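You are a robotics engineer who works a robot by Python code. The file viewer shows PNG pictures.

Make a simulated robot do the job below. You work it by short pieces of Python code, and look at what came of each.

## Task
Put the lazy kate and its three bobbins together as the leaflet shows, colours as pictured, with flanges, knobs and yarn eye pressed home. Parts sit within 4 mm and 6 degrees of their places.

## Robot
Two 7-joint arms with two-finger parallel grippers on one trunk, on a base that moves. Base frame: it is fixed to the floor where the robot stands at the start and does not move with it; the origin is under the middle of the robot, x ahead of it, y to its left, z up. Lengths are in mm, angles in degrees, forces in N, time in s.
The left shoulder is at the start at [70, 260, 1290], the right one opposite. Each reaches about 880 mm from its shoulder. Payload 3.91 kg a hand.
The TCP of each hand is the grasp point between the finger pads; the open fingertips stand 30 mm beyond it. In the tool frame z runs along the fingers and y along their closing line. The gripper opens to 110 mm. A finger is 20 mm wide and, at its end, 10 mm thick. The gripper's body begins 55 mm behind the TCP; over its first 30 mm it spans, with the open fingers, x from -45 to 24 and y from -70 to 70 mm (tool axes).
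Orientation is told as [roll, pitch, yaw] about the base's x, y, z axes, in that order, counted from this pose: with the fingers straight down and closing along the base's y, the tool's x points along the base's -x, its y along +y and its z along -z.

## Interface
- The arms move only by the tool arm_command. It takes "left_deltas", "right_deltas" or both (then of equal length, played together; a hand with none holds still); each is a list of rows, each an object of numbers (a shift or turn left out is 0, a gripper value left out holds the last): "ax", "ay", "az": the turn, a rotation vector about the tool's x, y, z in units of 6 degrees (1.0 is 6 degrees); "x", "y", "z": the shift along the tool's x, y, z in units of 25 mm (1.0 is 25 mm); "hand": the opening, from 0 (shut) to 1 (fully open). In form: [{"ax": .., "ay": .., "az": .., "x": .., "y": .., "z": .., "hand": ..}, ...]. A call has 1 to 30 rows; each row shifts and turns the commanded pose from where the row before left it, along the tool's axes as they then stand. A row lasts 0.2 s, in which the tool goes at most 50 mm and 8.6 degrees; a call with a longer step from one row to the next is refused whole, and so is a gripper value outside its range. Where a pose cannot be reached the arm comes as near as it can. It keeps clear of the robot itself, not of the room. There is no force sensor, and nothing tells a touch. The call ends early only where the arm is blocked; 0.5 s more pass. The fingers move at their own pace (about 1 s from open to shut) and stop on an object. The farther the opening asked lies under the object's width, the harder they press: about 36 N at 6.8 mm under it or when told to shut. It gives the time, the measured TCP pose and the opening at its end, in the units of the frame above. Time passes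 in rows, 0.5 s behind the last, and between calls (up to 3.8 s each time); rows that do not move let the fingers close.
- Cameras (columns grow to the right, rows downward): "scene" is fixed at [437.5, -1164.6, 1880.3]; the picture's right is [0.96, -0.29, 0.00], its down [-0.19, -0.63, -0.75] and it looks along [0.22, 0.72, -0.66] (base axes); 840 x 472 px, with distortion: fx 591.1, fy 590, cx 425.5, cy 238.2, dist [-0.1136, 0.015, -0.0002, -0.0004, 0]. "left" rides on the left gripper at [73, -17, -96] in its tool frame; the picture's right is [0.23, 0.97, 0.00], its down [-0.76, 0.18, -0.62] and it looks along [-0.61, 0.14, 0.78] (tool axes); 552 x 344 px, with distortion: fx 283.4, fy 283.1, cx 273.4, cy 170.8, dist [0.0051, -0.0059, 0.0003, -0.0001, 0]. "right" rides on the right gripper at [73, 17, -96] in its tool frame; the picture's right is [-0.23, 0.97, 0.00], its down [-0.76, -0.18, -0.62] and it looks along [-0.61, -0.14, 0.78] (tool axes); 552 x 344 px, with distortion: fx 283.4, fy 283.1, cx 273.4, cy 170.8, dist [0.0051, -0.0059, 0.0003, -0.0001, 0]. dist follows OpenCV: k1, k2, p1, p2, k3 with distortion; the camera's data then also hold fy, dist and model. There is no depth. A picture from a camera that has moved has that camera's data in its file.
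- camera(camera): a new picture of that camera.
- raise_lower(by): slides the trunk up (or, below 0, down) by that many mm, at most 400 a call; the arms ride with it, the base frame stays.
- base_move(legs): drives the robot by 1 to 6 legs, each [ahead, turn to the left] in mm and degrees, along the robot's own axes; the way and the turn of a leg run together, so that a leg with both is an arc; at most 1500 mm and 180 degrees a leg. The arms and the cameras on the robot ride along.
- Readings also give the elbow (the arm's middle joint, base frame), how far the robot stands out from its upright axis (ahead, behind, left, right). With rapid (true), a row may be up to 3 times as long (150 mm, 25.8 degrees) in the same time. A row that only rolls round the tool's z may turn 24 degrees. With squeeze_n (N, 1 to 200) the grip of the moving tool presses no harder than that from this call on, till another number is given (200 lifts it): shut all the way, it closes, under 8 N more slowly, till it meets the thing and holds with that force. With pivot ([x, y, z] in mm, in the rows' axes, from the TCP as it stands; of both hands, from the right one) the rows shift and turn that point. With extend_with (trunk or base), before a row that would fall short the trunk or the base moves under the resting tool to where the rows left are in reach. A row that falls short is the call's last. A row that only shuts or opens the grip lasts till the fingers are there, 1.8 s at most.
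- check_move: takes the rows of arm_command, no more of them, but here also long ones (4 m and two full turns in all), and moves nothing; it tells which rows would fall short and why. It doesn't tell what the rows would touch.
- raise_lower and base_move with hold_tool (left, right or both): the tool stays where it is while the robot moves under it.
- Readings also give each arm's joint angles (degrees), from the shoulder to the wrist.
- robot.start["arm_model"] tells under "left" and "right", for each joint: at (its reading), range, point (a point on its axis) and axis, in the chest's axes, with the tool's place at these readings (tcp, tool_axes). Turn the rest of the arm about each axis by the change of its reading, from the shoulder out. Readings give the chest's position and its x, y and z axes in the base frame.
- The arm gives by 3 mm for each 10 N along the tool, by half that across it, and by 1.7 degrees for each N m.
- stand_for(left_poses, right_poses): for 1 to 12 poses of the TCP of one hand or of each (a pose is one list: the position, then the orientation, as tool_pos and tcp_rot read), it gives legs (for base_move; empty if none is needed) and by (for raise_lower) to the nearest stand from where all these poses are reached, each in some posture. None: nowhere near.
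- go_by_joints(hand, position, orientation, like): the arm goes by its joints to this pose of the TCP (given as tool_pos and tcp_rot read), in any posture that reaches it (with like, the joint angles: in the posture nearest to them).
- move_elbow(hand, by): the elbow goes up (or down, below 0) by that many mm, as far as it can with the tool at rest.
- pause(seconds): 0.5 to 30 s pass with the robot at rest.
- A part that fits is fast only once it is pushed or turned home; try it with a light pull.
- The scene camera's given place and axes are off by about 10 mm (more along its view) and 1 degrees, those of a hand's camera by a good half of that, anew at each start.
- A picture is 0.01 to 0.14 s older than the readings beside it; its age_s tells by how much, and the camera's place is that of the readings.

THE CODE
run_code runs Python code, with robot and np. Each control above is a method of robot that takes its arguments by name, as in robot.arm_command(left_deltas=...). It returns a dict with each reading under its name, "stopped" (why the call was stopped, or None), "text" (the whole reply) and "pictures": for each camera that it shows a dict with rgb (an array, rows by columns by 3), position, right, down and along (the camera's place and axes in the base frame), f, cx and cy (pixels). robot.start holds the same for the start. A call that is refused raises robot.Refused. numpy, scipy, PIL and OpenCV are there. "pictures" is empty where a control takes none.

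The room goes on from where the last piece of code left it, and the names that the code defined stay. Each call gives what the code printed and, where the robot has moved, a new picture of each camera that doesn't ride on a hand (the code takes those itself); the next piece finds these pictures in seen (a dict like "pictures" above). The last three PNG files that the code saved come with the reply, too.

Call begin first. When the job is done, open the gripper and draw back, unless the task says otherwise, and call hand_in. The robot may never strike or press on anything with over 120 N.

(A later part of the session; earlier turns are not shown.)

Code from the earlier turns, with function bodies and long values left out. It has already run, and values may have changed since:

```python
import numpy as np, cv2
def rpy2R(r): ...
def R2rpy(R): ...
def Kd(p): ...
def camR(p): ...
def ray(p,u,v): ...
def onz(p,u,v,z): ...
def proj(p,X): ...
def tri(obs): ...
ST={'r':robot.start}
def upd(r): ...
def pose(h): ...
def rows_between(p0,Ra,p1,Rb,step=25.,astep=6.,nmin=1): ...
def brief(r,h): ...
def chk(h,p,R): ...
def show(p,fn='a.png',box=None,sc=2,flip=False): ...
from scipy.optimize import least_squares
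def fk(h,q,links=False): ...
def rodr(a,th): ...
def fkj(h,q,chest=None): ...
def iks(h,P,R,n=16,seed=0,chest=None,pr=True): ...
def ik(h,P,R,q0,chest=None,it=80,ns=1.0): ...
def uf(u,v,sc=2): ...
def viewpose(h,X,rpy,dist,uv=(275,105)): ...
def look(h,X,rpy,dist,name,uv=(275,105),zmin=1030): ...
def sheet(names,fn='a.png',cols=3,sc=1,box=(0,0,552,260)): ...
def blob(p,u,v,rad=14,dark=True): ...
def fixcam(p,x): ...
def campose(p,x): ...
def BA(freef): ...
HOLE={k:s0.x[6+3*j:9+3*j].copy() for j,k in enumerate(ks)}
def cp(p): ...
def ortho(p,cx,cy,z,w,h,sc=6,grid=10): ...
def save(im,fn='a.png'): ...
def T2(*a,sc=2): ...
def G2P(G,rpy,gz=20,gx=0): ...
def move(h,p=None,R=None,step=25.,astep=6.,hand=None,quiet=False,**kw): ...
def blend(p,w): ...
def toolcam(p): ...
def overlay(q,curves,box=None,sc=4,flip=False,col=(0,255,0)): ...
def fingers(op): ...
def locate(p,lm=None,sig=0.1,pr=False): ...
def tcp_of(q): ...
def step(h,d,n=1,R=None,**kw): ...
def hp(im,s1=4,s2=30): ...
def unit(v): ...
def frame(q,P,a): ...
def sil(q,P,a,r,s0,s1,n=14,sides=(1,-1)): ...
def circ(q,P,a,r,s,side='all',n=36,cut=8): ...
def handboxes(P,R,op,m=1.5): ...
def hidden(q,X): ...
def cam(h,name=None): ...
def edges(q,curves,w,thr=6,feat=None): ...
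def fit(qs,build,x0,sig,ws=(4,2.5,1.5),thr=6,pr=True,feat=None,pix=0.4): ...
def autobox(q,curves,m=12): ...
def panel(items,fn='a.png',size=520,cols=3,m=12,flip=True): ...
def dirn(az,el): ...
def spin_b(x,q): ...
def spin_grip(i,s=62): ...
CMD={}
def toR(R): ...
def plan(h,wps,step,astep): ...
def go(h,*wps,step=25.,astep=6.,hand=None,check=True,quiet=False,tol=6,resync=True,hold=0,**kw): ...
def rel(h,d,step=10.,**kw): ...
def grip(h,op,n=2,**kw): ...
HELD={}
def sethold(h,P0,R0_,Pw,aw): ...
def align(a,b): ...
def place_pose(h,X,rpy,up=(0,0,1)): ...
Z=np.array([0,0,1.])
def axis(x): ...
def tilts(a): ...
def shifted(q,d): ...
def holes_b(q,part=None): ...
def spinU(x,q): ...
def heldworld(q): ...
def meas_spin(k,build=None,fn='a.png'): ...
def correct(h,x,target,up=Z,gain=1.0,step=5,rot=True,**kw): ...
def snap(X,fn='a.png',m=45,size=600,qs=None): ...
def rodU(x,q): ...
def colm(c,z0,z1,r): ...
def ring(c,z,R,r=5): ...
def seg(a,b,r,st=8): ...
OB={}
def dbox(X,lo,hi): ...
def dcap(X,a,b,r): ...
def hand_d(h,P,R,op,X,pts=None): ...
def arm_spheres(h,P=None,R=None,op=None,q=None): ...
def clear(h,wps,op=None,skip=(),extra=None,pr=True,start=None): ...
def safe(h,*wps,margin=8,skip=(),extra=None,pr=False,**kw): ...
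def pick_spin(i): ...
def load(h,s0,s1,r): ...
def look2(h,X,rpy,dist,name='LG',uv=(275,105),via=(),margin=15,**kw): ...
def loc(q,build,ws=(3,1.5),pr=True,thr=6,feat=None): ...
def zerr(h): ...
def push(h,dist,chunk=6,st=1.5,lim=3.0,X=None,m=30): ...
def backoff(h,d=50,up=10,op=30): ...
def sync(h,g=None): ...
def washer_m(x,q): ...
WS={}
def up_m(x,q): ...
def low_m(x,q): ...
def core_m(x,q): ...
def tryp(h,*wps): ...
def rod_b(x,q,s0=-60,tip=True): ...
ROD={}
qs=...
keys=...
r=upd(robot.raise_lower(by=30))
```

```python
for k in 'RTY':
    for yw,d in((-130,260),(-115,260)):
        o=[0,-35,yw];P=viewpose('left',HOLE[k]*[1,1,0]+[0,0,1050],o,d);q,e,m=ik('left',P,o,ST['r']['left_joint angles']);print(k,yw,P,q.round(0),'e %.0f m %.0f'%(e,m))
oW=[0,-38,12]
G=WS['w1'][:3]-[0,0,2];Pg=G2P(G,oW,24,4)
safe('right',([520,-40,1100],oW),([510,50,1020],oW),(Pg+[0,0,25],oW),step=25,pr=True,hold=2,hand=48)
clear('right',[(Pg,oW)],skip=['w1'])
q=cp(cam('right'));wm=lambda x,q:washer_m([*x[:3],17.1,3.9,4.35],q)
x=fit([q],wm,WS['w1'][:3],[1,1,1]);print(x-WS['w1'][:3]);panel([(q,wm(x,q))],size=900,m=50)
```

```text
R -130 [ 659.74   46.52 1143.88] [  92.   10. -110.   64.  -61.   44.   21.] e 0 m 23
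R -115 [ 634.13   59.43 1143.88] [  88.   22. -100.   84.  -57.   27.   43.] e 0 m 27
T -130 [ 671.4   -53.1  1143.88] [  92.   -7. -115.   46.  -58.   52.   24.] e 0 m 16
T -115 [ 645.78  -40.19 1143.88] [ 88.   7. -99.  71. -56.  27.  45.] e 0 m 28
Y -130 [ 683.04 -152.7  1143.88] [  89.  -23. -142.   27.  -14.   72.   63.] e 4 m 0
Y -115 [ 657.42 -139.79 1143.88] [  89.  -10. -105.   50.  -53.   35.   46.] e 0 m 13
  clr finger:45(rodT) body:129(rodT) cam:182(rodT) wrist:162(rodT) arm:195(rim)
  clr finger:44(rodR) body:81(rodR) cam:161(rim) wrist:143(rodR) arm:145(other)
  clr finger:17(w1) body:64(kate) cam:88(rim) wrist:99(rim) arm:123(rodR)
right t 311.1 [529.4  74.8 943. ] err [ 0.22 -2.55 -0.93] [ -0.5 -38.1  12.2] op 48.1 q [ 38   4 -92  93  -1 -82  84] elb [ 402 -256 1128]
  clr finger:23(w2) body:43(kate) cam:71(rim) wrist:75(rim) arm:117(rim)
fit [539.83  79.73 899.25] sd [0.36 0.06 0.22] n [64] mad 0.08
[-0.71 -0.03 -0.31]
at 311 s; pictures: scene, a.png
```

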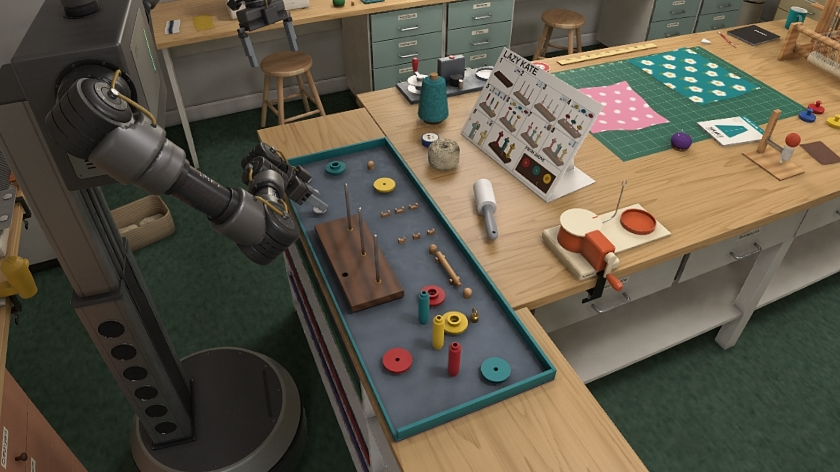

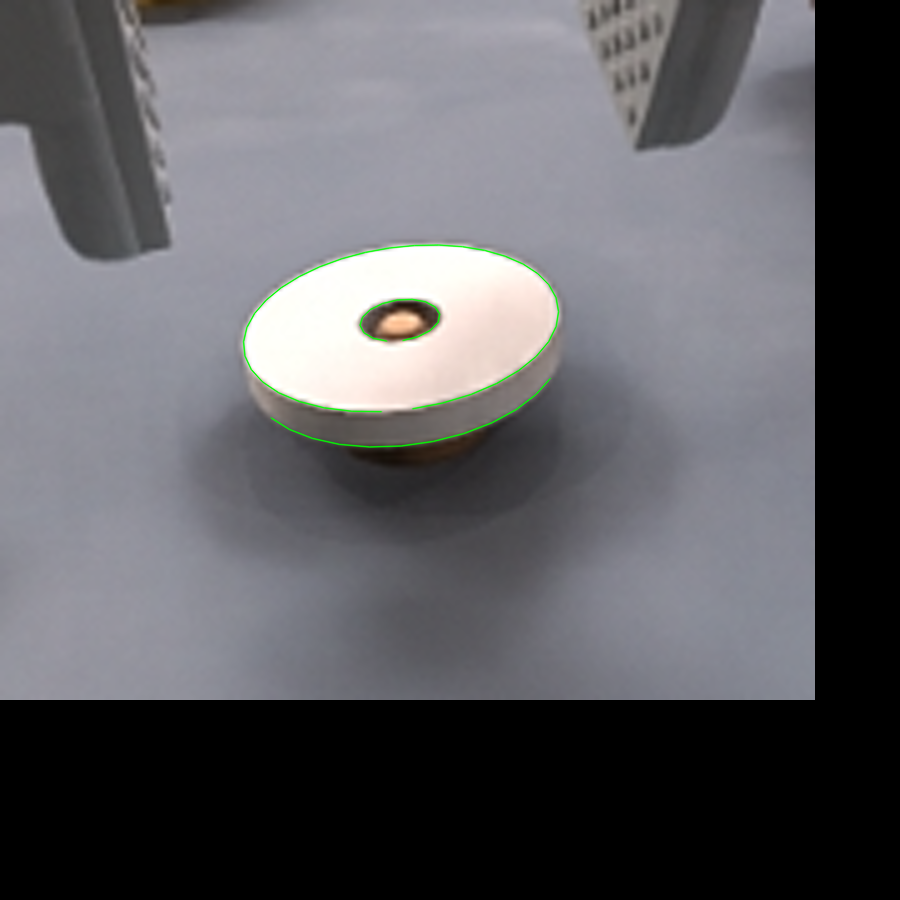

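```python
def approach(h,model,X0,Gt,dz,heights=(6,0),sig=(1,1,.6),tol=0.8,ws=(4,2.5,1.5),feat=None):
    """model(x,q): x = reference point; grip point = x+[0,0,dz] should come to tool point Gt"""
    X=np.array(X0,float)
    for hh in list(heights)+[0,0,0]:
        q=cp(cam(h));X=fit([q],model,X0,sig,ws=ws,pr=False,feat=feat);P,R=tcp_of(q);e=X+[0,0,dz]-(P+R@np.array(Gt));print(' part-nominal',X-X0,'to go',e)
        if hh==0 and np.linalg.norm(e)<tol: break
        rel(h,e+[0,0,hh],step=6,hold=2,quiet=True)
    return X,q
def part_b(model):   # 5-dof version
    return model
def washer5(x,q):
    P=np.array(x[:3]);a=axis(x);up=(q['position']-P)@a>0
    return circ(q,P,a,17.1,0,'all',48)+circ(q,P,a,17.1,-3.9,'near',24,25)+circ(q,P,a,4.35,0,'all',20)
def hold_fit(h,model5,x0,sig=(1,1,.6,1,1),ws=(3,2,1.2),feat=None):
    q=cp(cam(h));x=fit([q],model5,x0,sig,ws=ws,feat=feat);P,R=tcp_of(q);sethold(h,P,R,x[:3],axis(x));return x,q
X,q=approach('right',wm,WS['w1'][:3],[4,0,24],-2)
grip('right',0)
x,q=hold_fit('right',washer5,[*X,0,0])
rel('right',[0,0,10],step=2.5);rel('right',[0,0,30],step=10,hold=1);OB.pop('w1')
q2=cp(cam('right'));x2=fit([q2],washer5,heldworld(q2),[1,1,1,2,2],ws=(3,2,1.2));print(x2-heldworld(q2))
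panel([(q,washer5(x,q)),(q2,washer5(x2,q2))],size=700,m=30)
```

```text
part-nominal [-0.82 -0.04 -0.24] to go [  0.43   2.51 -23.85]
 part-nominal [-0.29 -0.64 -0.73] to go [ 0.12 -0.46 -6.13]
 part-nominal [-0.82  0.04  0.25] to go [ 0.71 -0.27 -0.21]
right opening 32.6 None
fit [540.29  80.4  899.89   0.19  -2.25] sd [0.68 0.08 0.28 0.25 0.25] n [71] mad 0.10
held [ 2.06 -0.14 22.14] [-0.61 -0.05 -0.79]
right t 316.1 [529.3  78.  929.8] err [-0.42 -1.4  -0.15] [ -0.6 -37.9  12.3] op 32.6 q [ 38   4 -94  91   0 -80  84] elb [ 400 -253 1125]
right t 317.1 [528.6  78.7 957.3] err [-1.12 -0.7  -2.65] [ -0.6 -37.9  12.3] op 32.6 q [ 37   4 -90  95  -2 -84  82] elb [ 401 -258 1127]
fit [539.88  80.05 938.95   0.51  -2.33] sd [0.62 0.08 0.25 0.23 0.23] n [71] mad 0.08
[-0.11  0.02  0.03  0.26 -0.08]
at 317 s; pictures: scene, a.png
```

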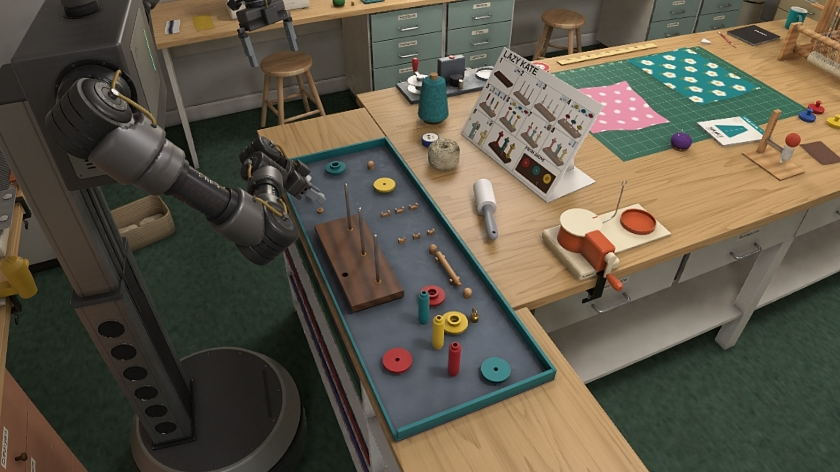

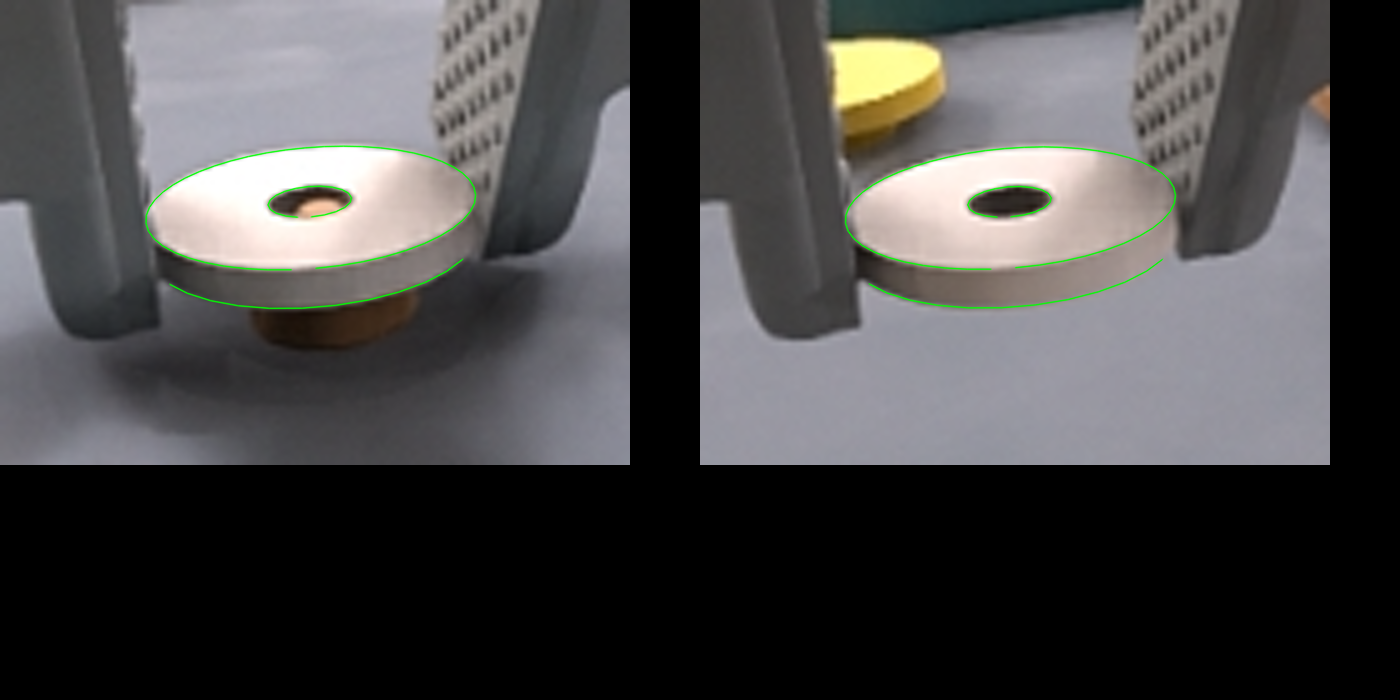

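```python
TIP={k:np.r_[HOLE[k][:2],1056.] for k in 'RTY'}
def rods_b(q,keys,s0=-70,s1=-3):
    C=[]
    for k in keys: C+=sil(q,TIP[k],Z,3.9,s0,s1,22)
    return C
def jfit(qs,part,x0,sig,marks,ws=(3,2,1.3),pr=True,feat=None,thr=6,mfeat=None):
    """part(x,q): moving curves; marks(q): fixed curves. Camera offsets are free within priors."""
    n=len(x0);x0=np.array(x0,float);y=np.r_[x0,np.zeros(6*len(qs))];y0=y.copy();sg=np.r_[sig,np.tile([.6,.6,.6,.06,.06,.06],len(qs))]
    cams=lambda y:[shifted(q,y[n+6*i:n+6*i+6]) for i,q in enumerate(qs)]
    for w in ws:
        Q=cams(y);E=[(edges(q,part(y[:n],q),w,thr,feat),edges(q,marks(q),w,thr,mfeat)) for q in Q]
        def res(y):
            out=[]
            for q,(a,b) in zip(cams(y),E):
                px=.45 if q['h']=='right' else .6
                for C,(e,N,ok) in ((part(y[:n],q),a),(marks(q),b)):
                    r=((proj(q,np.vstack(C))-e)*N).sum(1)[ok]/px;k=max(1,w/2);out.append(np.sign(r)*k*np.sqrt(np.log1p((r/k)**2)))
            return np.concatenate(out+[(y-y0)/sg])
        s=least_squares(res,y,x_scale=np.minimum(sg,1),max_nfev=25);y=s.x
    sd=np.sqrt(np.diag(np.linalg.pinv(s.jac.T@s.jac)))
    if pr: print('jfit sd',sd[:n],'cams',y[n:].reshape(-1,6)[:,:3].ravel(),'n',[(int(a[2].sum()),int(b[2].sum())) for a,b in E])
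    return y[:n],cams(y)
def meas(k,part,marks=None,fn='a.png',sig=(1.5,1.5,1.5,.7,.7),m=14,feat=None,ref=None,both=True,ws=(3,2,1.3)):
    marks=marks or (lambda q:rods_b(q,[k],-60,-6));ref=TIP[k] if ref is None else ref
    qs=[cp(cam('right'))]+([cp(cam('left'))] if both else []);x0=heldworld(qs[0])
    x,Q=jfit(qs,part,x0,sig,marks,feat=feat,ws=ws)
    print('pred',x0-np.r_[ref,0,0],'meas',x-np.r_[ref,0,0]);P,R=tcp_of(Q[0]);print('   in tool',R.T@(x[:3]-P),'held',HELD['right'][0])
    panel([(q,part(x,q)+marks(q)) for q in Q],fn,size=700,m=m)
    return x,Q
oP=[0,-38,8]
Pp,Rp=place_pose('right',TIP['R']+[0,0,10],oP)
safe('right',([520,40,1110],oP),(Pp+[-30,0,25],Rp),(Pp+[0,0,15],Rp),step=25,pr=True,hold=1)
look2('left',TIP['R']+[0,0,-5],[0,-35,-128],255,via=[([600,200,1200],[0,-25,-100])],pr=True)
go('right',(Pp,Rp),step=5,hold=2)
x,Q=meas('R',washer5)
```

```text
clr finger:54(w2) body:69(rodR) cam:108(rim) wrist:124(rim) arm:120(other)
  clr finger:38(rodR) body:121(rodR) cam:170(rodR) wrist:135(other) arm:132(other)
  clr finger:18(rodR) body:94(rodR) cam:139(rodR) wrist:125(rodR) arm:161(rodT)
right t 320.3 [ 586.7  -46.1 1100.4] err [ 0.72 -1.17  0.64] [ -3.6 -37.6   9.9] op 32.6 q [  30   12  -58  119    4 -103   47] elb [ 370 -314 1110]
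  clr finger:155(other) body:179(other) cam:282(other) wrist:220(other) arm:257(other)
  clr finger:55(other) body:70(other) cam:175(other) wrist:119(other) arm:158(other)
left t 323.1 [ 650.    43.  1142.5] err [-4.29 -1.91  0.11] [  -0.2  -34.9 -128.4] op 110.1 q [  95   11 -115   71  -51   44   31] elb [ 547  308 1449]
right t 324.8 [ 584.8  -45.2 1085.9] err [-1.18 -0.27  1.14] [ -3.6 -37.5  10.5] op 32.6 q [  29   13  -59  118    3 -100   49] elb [ 364 -320 1112]
jfit sd [0.24 0.1  0.47 0.22 0.25] cams [ 0.26  0.31 -0.02 -0.59  0.21  0.04] n [(65, 44), (35, 22)]
pred [-2.43 -0.75 10.91  0.02  0.15] meas [-2.01 -0.39 10.8   0.38  0.11]
   in tool [ 1.99 -0.13 22.31] held [ 2.06 -0.14 22.14]
at 325 s; pictures: scene, a.png
```

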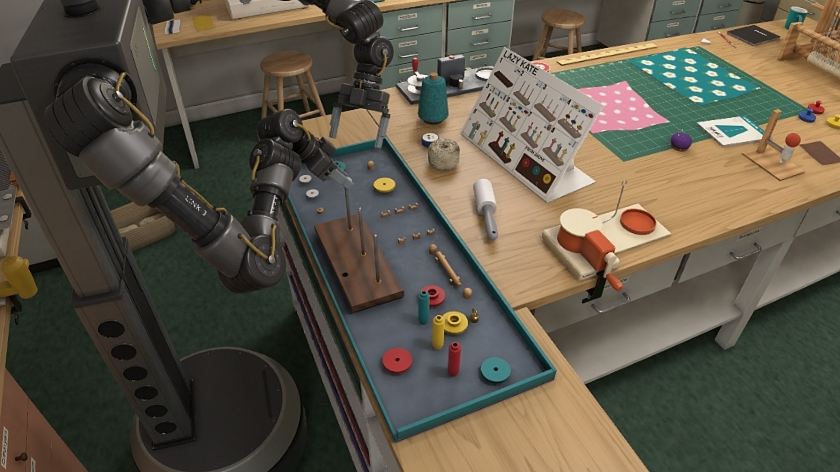

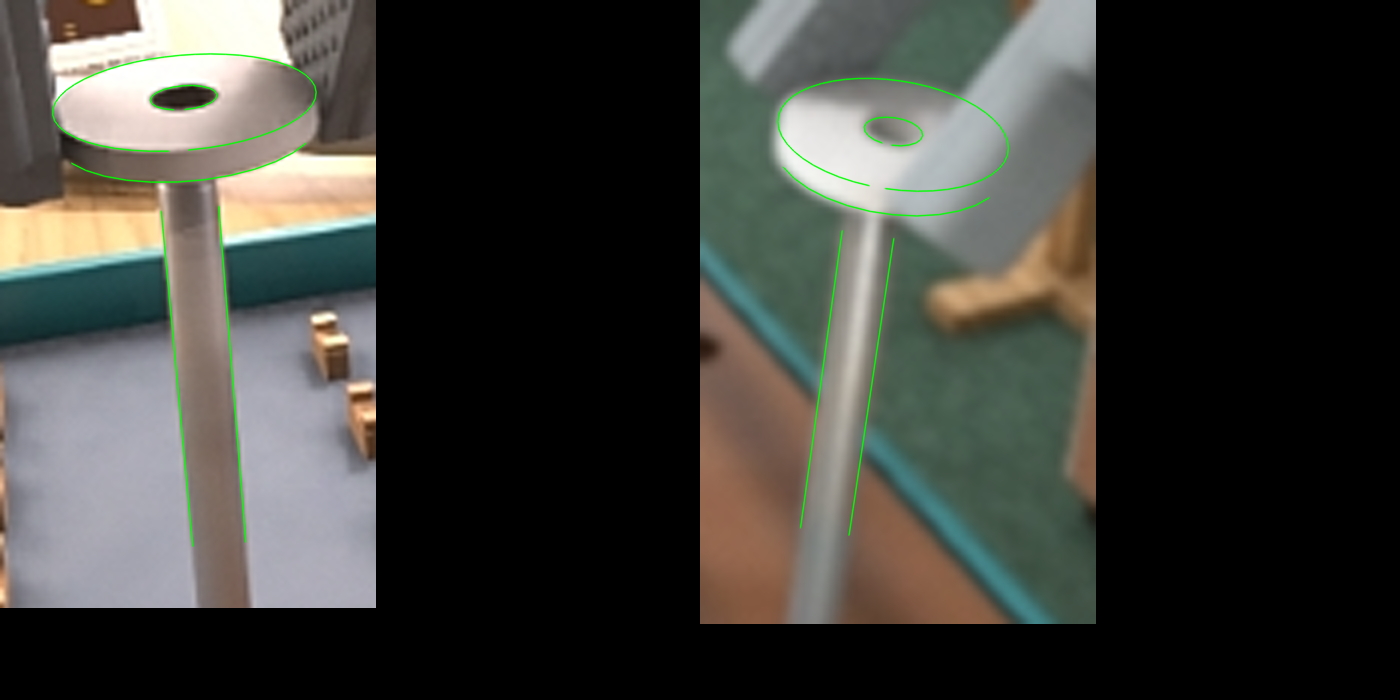

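```python
def allrods(k,s0=-60,s1=-6):
    return lambda q:rods_b(q,[k]+([j for j in 'RTY' if j!=k and abs(TIP[j][1]-TIP[k][1])<120] if q['h']=='right' else []),s0,s1)
correct('right',x,TIP['R']+[0,0,7],rot=False,hold=2)
x,Q=meas('R',washer5)
x1,_=meas('R',washer5,allrods('R'),both=False,fn='b.png')
```

```text
right t 325.5 [ 587.5  -44.7 1081. ] err [-0.49 -0.16  0.04] [ -3.6 -37.5  10.5] op 32.6 q [ 29  13 -59 117   3 -99  49] elb [ 365 -321 1113]
jfit sd [0.24 0.09 0.47 0.22 0.26] cams [ 0.25  0.4   0.1  -0.49  0.27 -0.14] n [(66, 43), (38, 21)]
pred [ 0.71 -0.12  6.05  0.02  0.13] meas [0.52 0.37 6.33 0.35 0.07]
   in tool [ 2.29 -0.02 21.74] held [ 2.06 -0.14 22.14]
jfit sd [0.81 0.1  0.63 0.27 0.27] cams [0.67 0.39 0.  ] n [(65, 80)]
pred [ 0.71 -0.12  6.05  0.02  0.13] meas [1.45 0.33 6.02 0.25 0.15]
   in tool [ 2.03 -0.12 22.21] held [ 2.06 -0.14 22.14]
at 326 s; pictures: scene, a.png, b.png
```

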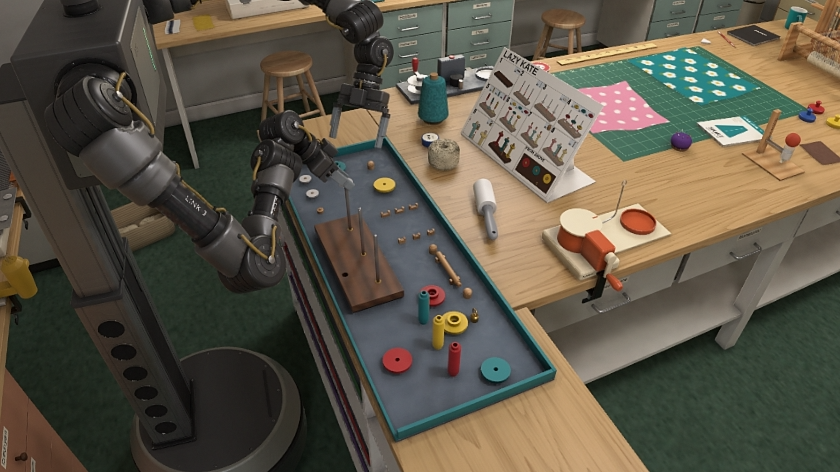

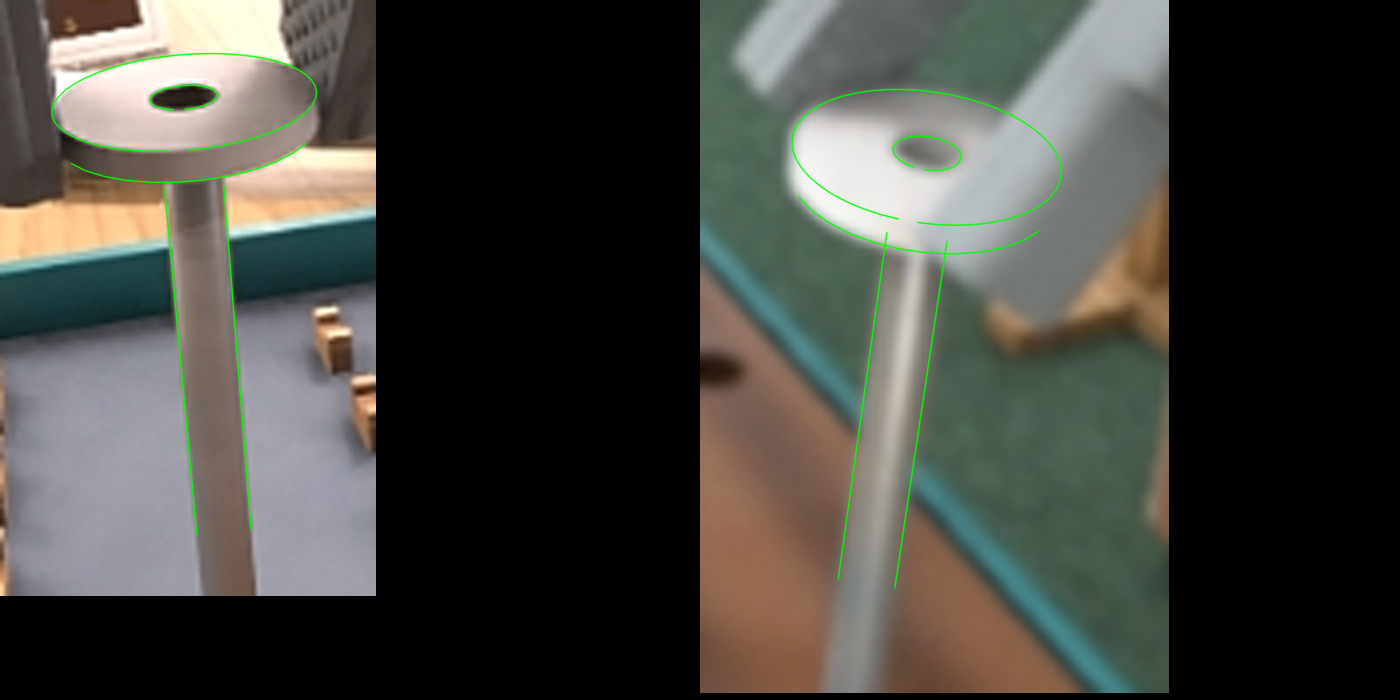

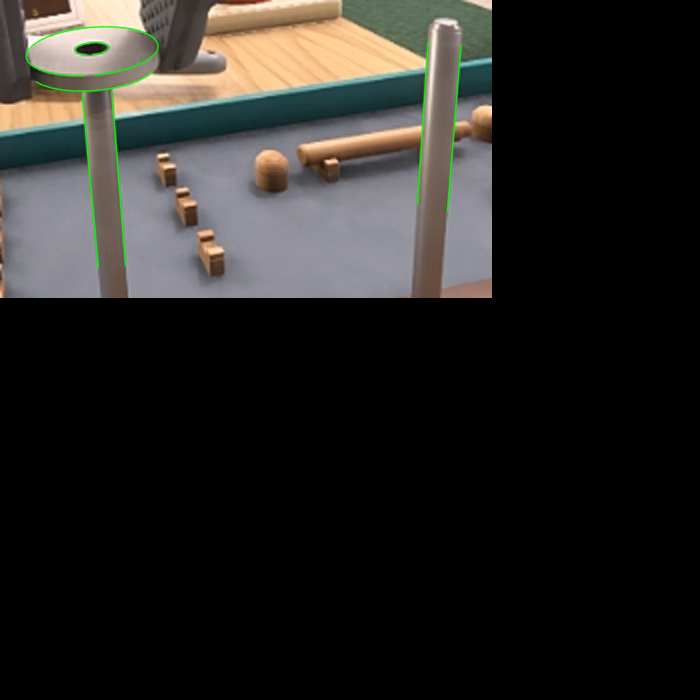

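```python
def intool(part,sig=(1,1,1,3,3),feat=None):
    q=cp(cam('right'));x0=heldworld(q);x=fit([q],part,x0,sig,ws=(3,2,1.2),pr=False,feat=feat);return x-x0,x
ims=[]
for i,d in enumerate([(-0.7,-0.35,-2),(0,0,-2),(0,0,-2),(0,0,-3)]):
    rel('right',d,step=1.5,hold=1,quiet=True);e,x=intool(washer5);print('slip',e,'at',x[:3]-TIP['R'],'lag %.1f'%zerr('right'));ims.append(snap(TIP['R'],None,28,400))
    if abs(e[2])>1 or np.abs(e[3:]).max()>2.5: break
while len(ims)<4: ims.append(ims[-1]*0)
save(np.vstack([np.hstack(ims[:2]),np.hstack(ims[2:])]))
```

```text
slip [ 0.27  0.   -0.13  0.22  0.07] at [ 0.82 -0.04  4.77] lag 1.3
slip [ 0.18 -0.01 -0.13  0.47  0.26] at [0.07 0.15 2.3 ] lag 0.3
slip [-0.   -0.03 -0.07  0.46  0.19] at [ 0.66 -0.48 -0.37] lag -0.2
slip [-0.03 -0.   -0.07  0.57  0.16] at [-0.29 -0.69 -2.38] lag 0.4
at 329 s; pictures: scene, a.png
```

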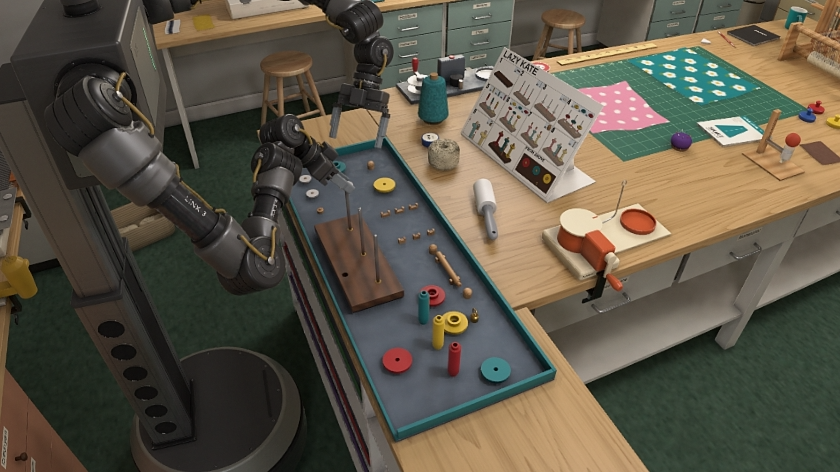

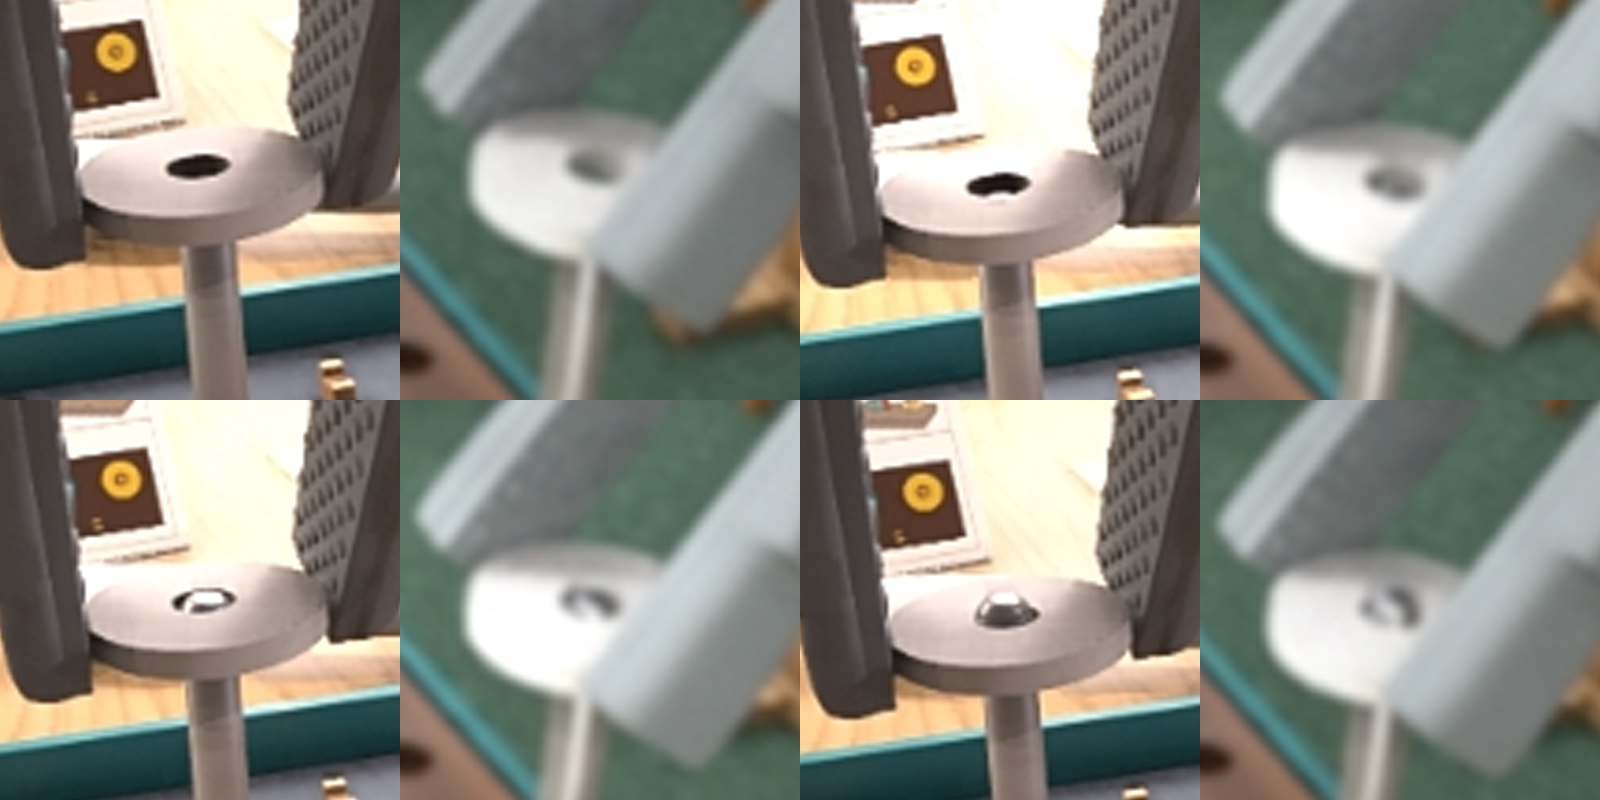

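```python
def lowest(h,P=None,R=None):
    if P is None: P,R=CMD[h]
    op=ST['r'][h+'_opening']+12
    return min((P+R@np.array([x,y,30]))[2] for x in(-10,10) for y in(-op/2-10,op/2+10))
def slide(h,dist,part,chunk=25,st=4,feat=None):
    done=0
    while done<dist-1e-6:
        d=min(chunk,dist-done);rel(h,[0,0,-d],step=st,quiet=True);done+=d
        e,x=intool(part,feat=feat);print(' slip',e,'at',x,'lag %.1f'%zerr(h))
        if abs(e[2])>1.5 or np.abs(e[3:]).max()>4 or zerr(h)>4: raise RuntimeError('snag')
d=lowest('right')-917.8;print(d);clear('right',[(CMD['right'][0]-[0,0,d],None)]);print(tryp('right',(CMD['right'][0]-[0,0,d],None)))
slide('right',d,washer5)
i1=snap(HOLE['R']+[0,0,10],None,35,500)
grip('right',46);i2=snap(HOLE['R']+[0,0,10],None,35,500);save(np.vstack([i1,i2]))
```

```text
122.77596574892368
  clr finger:3(kate) body:4(rodR) cam:67(rim) wrist:37(rodR) arm:71(rodR)
every row is in reach
 slip [-0.36  0.01  0.12  0.31 -0.12] at [ 598.87  -45.12 1028.09    0.37    0.  ] lag 0.3
 slip [-0.19  0.12  0.05  0.31 -0.18] at [ 599.02  -44.8  1003.99    0.33   -0.08] lag 0.6
 slip [ 0.01 -0.    0.01  0.07  0.02] at [598.04 -42.94 979.05   0.06   0.1 ] lag 0.7
 slip [-0.24 -0.    0.09  0.25 -0.01] at [597.81 -45.42 953.25   0.28   0.11] lag -0.4
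 slip [-0.06  0.02  0.01  0.21 -0.06] at [597.35 -43.26 931.02   0.31   0.16] lag 0.6
right opening 46.6 None
at 338 s; pictures: scene, a.png
```

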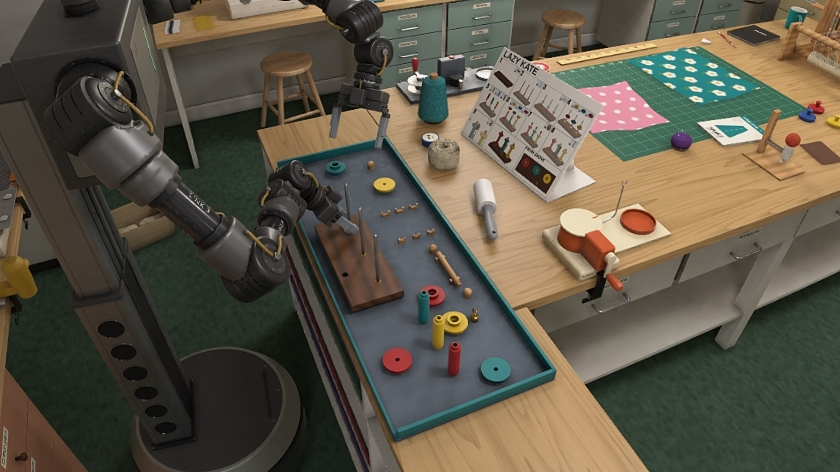

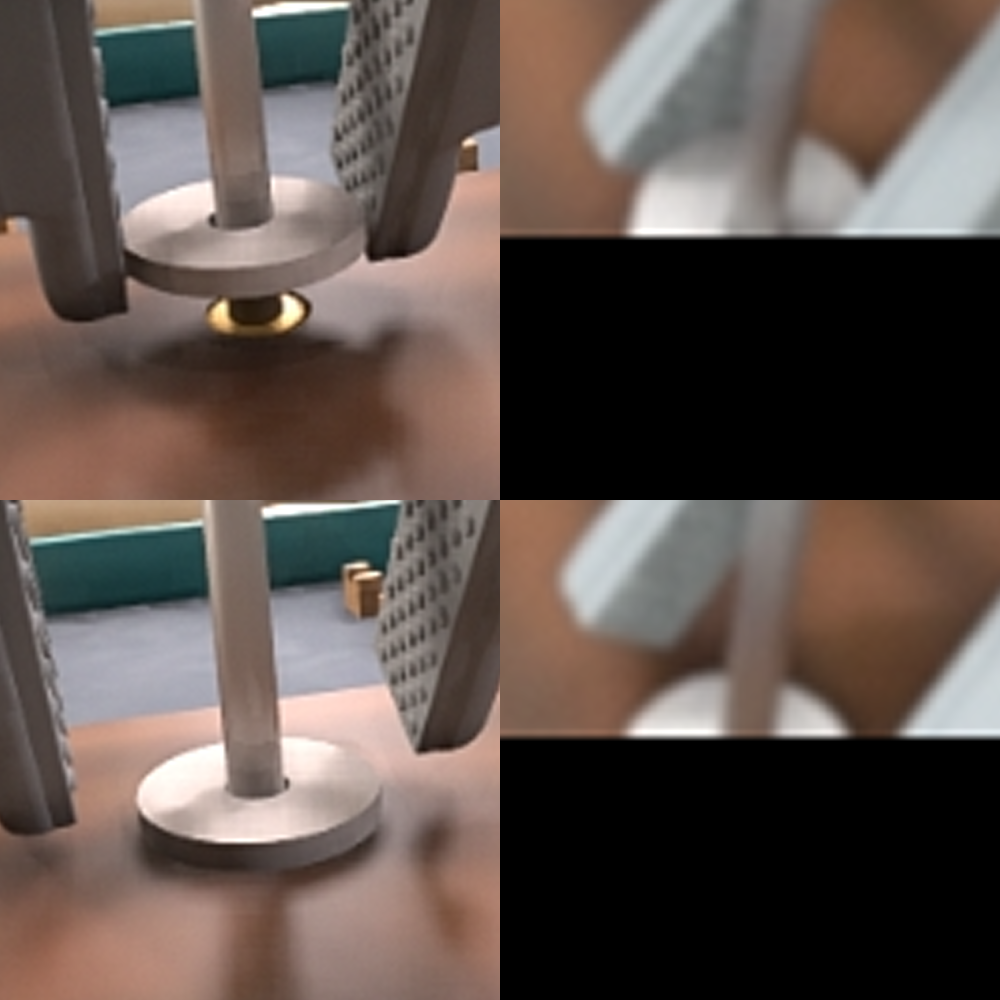

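```python
def retreat(h,d=45,up=15):
    sync(h);P,R=CMD[h];b=-R[:,2].copy();b[2]=0;b=unit(b)
    return go(h,(P+b*4+[0,0,4],None),(P+b*d+[0,0,up],None),step=12)
def pick_washer(k,yaw,via):
    oW=[0,-38,yaw];G=WS[k][:3]-[0,0,2];Pg=G2P(G,oW,24,4)
    safe('right',*via,(Pg+[0,0,25],oW),step=25,hold=2,hand=48)
    c=clear('right',[(Pg,oW)],skip=[k]);assert c>8
    X,q=approach('right',wm,WS[k][:3],[4,0,24],-2)
    grip('right',0);x,q=hold_fit('right',washer5,[*X,0,0])
    rel('right',[0,0,10],step=2.5,quiet=True);rel('right',[0,0,30],step=10,hold=1);OB.pop(k)
    e,x=intool(washer5);print('slip',e)
def servo(k,part,h1,h2,tol=0.55,n=4,**kw):
    ref=kw.get('ref',TIP.get(k));x,Q=meas(k,part,**kw)
    for i in range(n):
        correct('right',x,ref+[0,0,h1 if i%2==0 else h2],rot=np.hypot(*x[3:5])>1.2,gain=1 if i==0 else .7,hold=2,quiet=True)
        x,Q=meas(k,part,**kw)
        if np.hypot(*(x[:2]-ref[:2]))<tol: break
    return x
retreat('right')
pick_washer('w2',18,[([520,-20,1000],[0,-38,10]),([510,100,980],[0,-38,15])])
Pp,Rp=place_pose('right',TIP['T']+[0,0,10],oP)
safe('right',([515,80,1100],oP),([520,-120,1110],oP),(Pp+[0,0,15],Rp),step=25,pr=True,hold=1)
look2('left',TIP['T']+[0,0,-8],[0,-33,-125],260,pr=True)
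go('right',(Pp,Rp),step=5,hold=2)
x=servo('T',washer5,7.5,6.2,marks=allrods('T'))
```

```text
right t 339.6 [542.3 -49.8 964.9] err [ 0.53 -1.84  0.59] [ -3.8 -37.6  10.4] op 46.6 q [ 37  21 -90 109  13 -85  69] elb [ 388 -363 1137]
right t 342.5 [520.4 152.1 945.1] err [-0.76  0.94  1.5 ] [  0.  -38.1  17.9] op 47.4 q [ 35  -6 -91  82   9 -77  68] elb [ 382 -189 1129]
  clr finger:23(w3) body:43(rim) cam:71(rim) wrist:74(rim) arm:116(rim)
 part-nominal [-1.26 -0.47  0.29] to go [ -0.07  -1.28 -25.89]
 part-nominal [-0.21  0.04 -0.04] to go [-0.06  0.22 -5.33]
 part-nominal [-0.18 -0.73  1.1 ] to go [0.19 0.86 0.09]
 part-nominal [-0.32 -0.29 -0.24] to go [-0.33 -0.41 -0.77]
 part-nominal [-0.33 -0.33 -0.24] to go [-0.44 -0.25 -0.73]
right opening 31.8 None
fit [532.   153.91 900.04   0.71  -2.61] sd [0.66 0.12 0.27 0.24 0.24] n [68] mad 0.08
held [ 1.65 -0.2  21.88] [-0.61 -0.05 -0.79]
right t 349.8 [519.  149.8 957.2] err [-1.45 -0.5   0.23] [ -0.1 -37.9  17.8] op 31.8 q [ 35  -5 -91  85  10 -80  66] elb [ 384 -196 1125]
slip [-0.58 -0.13  0.25  0.11  0.  ]
  clr finger:54(other) body:56(other) cam:108(rim) wrist:97(other) arm:119(other)
  clr finger:56(other) body:78(other) cam:177(other) wrist:116(other) arm:144(other)
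  clr finger:17(rodT) body:94(rodT) cam:139(rodT) wrist:125(rodT) arm:164(rodT)
right t 354.5 [ 598.1 -147.1 1098.7] err [ 0.71 -2.54 -0.56] [ -2.8 -37.9   9.9] op 31.8 q [ 26  24 -56 125  37 -98  15] elb [ 345 -389 1120]
  clr finger:54(other) body:70(other) cam:174(other) wrist:119(other) arm:157(other)
left t 355.8 [ 661.2  -50.7 1144.8] err [-0.13  0.1  -0.84] [   0.3  -33.2 -125.3] op 110.1 q [  93   -2 -113   59  -51   43   37] elb [ 549  223 1438]
right t 357.4 [ 598.6 -144.9 1084.3] err [ 1.21 -0.34  0.04] [ -3.2 -37.7  10.3] op 31.8 q [ 25  23 -57 123  37 -96  15] elb [ 337 -385 1114]
jfit sd [0.25 0.09 0.46 0.19 0.25] cams [ 0.59  1.21 -0.29 -0.09 -0.28  0.31] n [(67, 118), (31, 22)]
pred [-0.01 -0.81 10.04  0.14 -0.17] meas [0.04 0.01 9.9  0.37 0.04]
   in tool [ 1.92 -0.15 21.42] held [ 1.65 -0.2  21.88]
jfit sd [0.25 0.1  0.46 0.19 0.26] cams [-0.31  0.36  0.18  0.08  0.02 -0.24] n [(61, 117), (30, 18)]
pred [ 1.05  0.22  6.4   0.19 -0.19] meas [0.29 0.17 6.73 0.36 0.02]
   in tool [ 1.86 -0.13 21.48] held [ 1.65 -0.2  21.88]
at 358 s; pictures: scene, a.png
```

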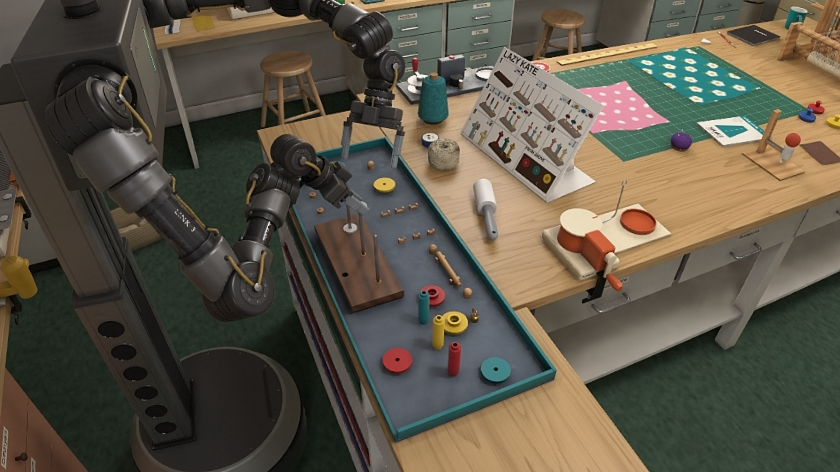

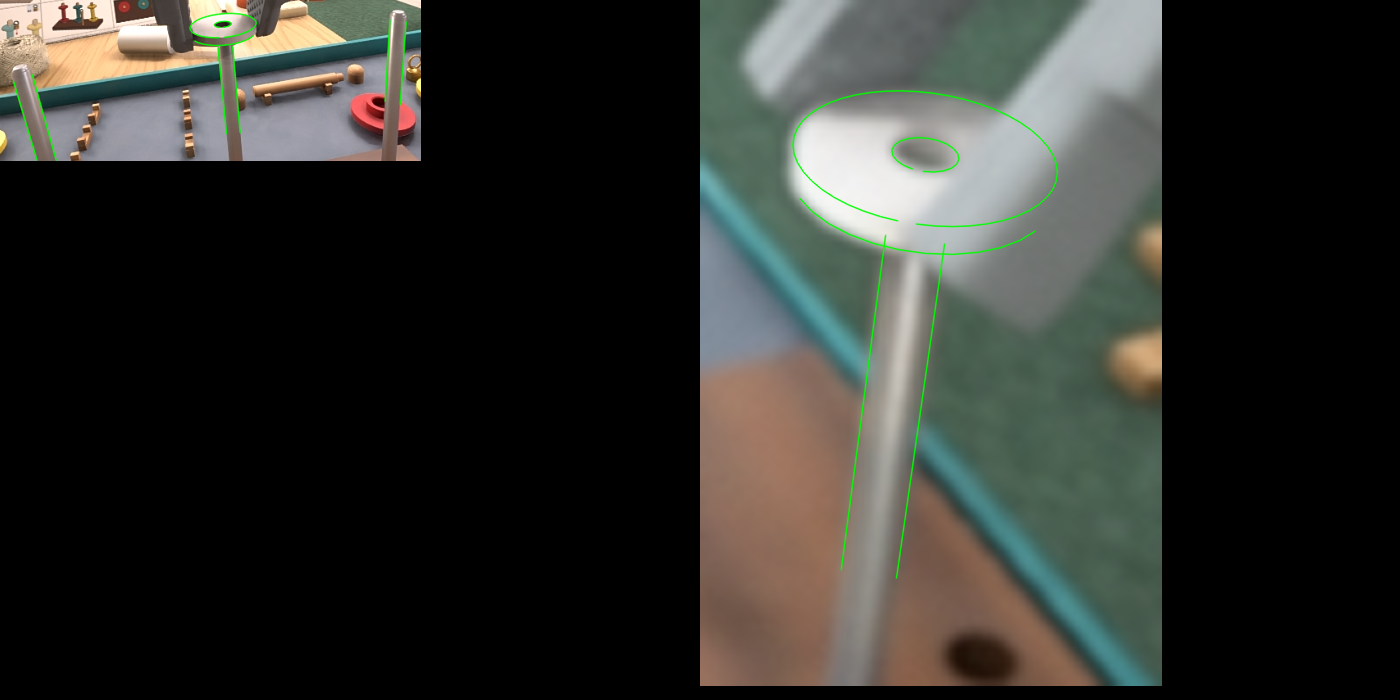

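```python
def thread(k,part,x,depth=9,feat=None,ref=None,m=28):
    ref=TIP[k] if ref is None else ref;ims=[];n=4;ok=True
    for i in range(n):
        d=np.array([0,0,-depth/n])
        if i==0: d[:2]=-(x[:2]-ref[:2])*.6
        rel('right',d,step=1.5,hold=1,quiet=True);e,y=intool(part,feat=feat);print('slip',e,'at',y[:3]-ref,'lag %.1f'%zerr('right'));ims.append(snap(ref,None,m,400))
        if abs(e[2])>1.2 or np.abs(e[3:]).max()>2.5 or zerr('right')>3.2: ok=False;break
    while len(ims)<4: ims.append(ims[-1]*0)
    save(np.vstack([np.hstack(ims[:2]),np.hstack(ims[2:])]),'b.png')
    if not ok: raise RuntimeError('did not thread')
def drop_washer(k):
    d=lowest('right')-917.3;t=tryp('right',(CMD['right'][0]-[0,0,d],None));print(d,t);assert 'every' in t
    clear('right',[(CMD['right'][0]-[0,0,d],None)])
    slide('right',d,washer5)
    q1=cp(cam('right'));grip('right',46);q2=cp(cam('right'));snap(HOLE[k]+[0,0,10],'a.png',35,500,qs=[q1,q2])
thread('T',washer5,x);drop_washer('T')
```

```text
slip [-0.53 -0.04  0.24  0.12  0.34] at [-0.17  0.15  6.4 ] lag 0.3
slip [-0.33  0.01  0.16  0.09  0.26] at [0.17 0.72 3.41] lag 0.5
slip [-0.15  0.02  0.07  0.14  0.13] at [ 1.41 -0.    1.48] lag 0.4
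slip [-0.21 -0.02  0.07  0.21  0.11] at [ 0.57 -0.23 -0.31] lag 0.8
124.24213520663284 every row is in reach
  clr finger:2(kate) body:6(rodT) cam:67(rim) wrist:39(rodT) arm:72(rodT)
 slip [-0.59  0.01  0.2   0.24  0.18] at [ 609.34 -144.85 1030.07    0.5     0.05] lag 0.2
 slip [-0.1   0.11  0.06 -0.1  -0.2 ] at [ 609.1  -142.63 1005.1    -0.01   -0.39] lag 0.7
 slip [-0.13  0.08  0.07 -0.01 -0.02] at [ 608.48 -142.34  980.59    0.08   -0.19] lag 0.8
 slip [-0.23  0.06  0.1  -0.04 -0.03] at [ 608.45 -142.31  954.17    0.03   -0.21] lag -1.1
 slip [-0.26  0.06  0.11  0.02  0.02] at [ 608.73 -142.36  931.43    0.13   -0.19] lag 1.5
right opening 46.0 None
at 371 s; pictures: scene, b.png, a.png
```

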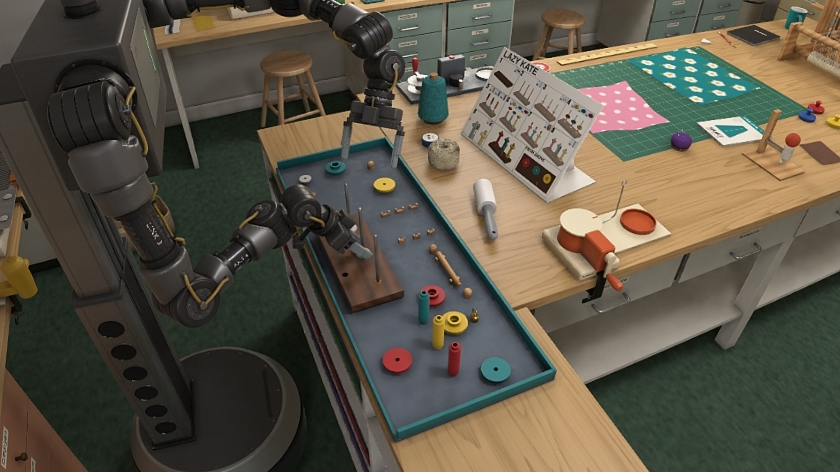

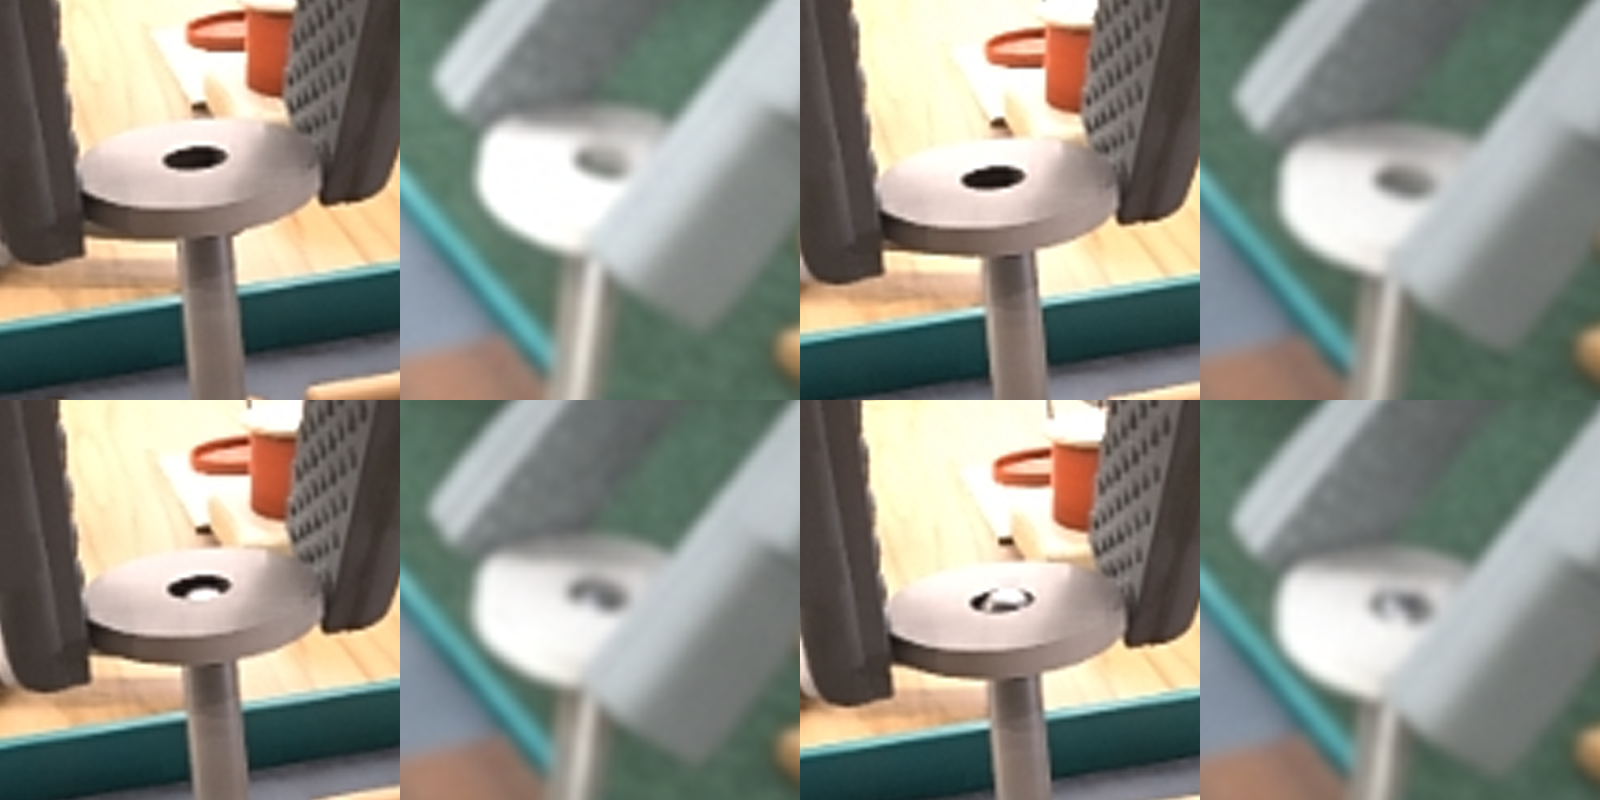

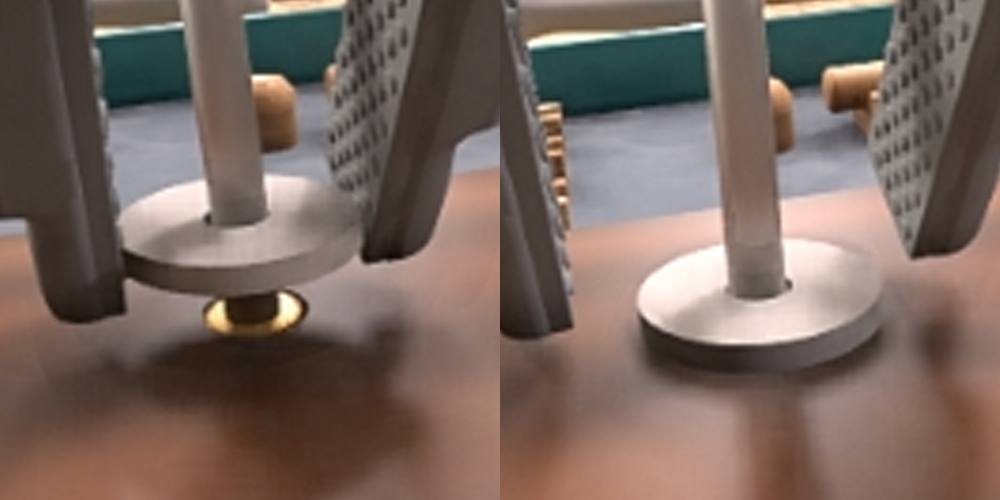

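```python
retreat('right')
safe('left',([680,-20,1190],[0,-30,-120]))
pick_washer('w3',25,[([515,-100,1000],[0,-38,10]),([505,170,980],[0,-38,22])])
oY=[0,-38,3]
Pp,Rp=place_pose('right',TIP['Y']+[0,0,10],oY)
safe('right',([515,100,1080],oP),([530,-120,1110],oP),step=25,pr=True,hold=1)
print(tryp('right',(Pp+[0,0,15],Rp),(Pp-[0,0,135],Rp)))
```

```text
right t 372.5 [ 553.1 -146.7  965.5] err [1.01 0.87 1.74] [ -3.1 -37.8   9.8] op 46.0 q [  8  19 -54 114  48 -73   1] elb [ 236 -361 1069]
left t 373.7 [ 679.3  -19.4 1189.7] err [-0.7  0.6 -0.3] [  -0.4  -30.  -119.9] op 110.1 q [  98    2 -113   63  -53   42   42] elb [ 546  247 1480]
Traceback (most recent call last):
  File "code73", line 4, in <module>
    pick_washer('w3',25,[([515,-100,1000],[0,-38,10]),([505,170,980],[0,-38,22])])
    ~~~~~~~~~~~^^^^^^^^^^^^^^^^^^^^^^^^^^^^^^^^^^^^^^^^^^^^^^^^^^^^^^^^^^^^^^^^^^^
  File "code71", line 7, in pick_washer
    safe('right',*via,(Pg+[0,0,25],oW),step=25,hold=2,hand=48)
    ~~~~^^^^^^^^^^^^^^^^^^^^^^^^^^^^^^^^^^^^^^^^^^^^^^^^^^^^^^
  File "code43", line 67, in safe
    return go(h,*wps,**kw)
  File "code33", line 20, in go
    if 'every row' not in t: raise RuntimeError(t)
                             ^^^^^^^^^^^^^^^^^^^^^
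RuntimeError: right hand would fall short: row 16 (row 16: the arm would meet the robot's body; short by 11.0 mm and 1.0 degrees; no clear posture reaches the last pose from here; it does with the tool turned by [3.0, 13.0, 7.0] degrees about the base axes; with extend_with the robot looks for a place from which the rows are in reach)
at 374 s; pictures: scene
```

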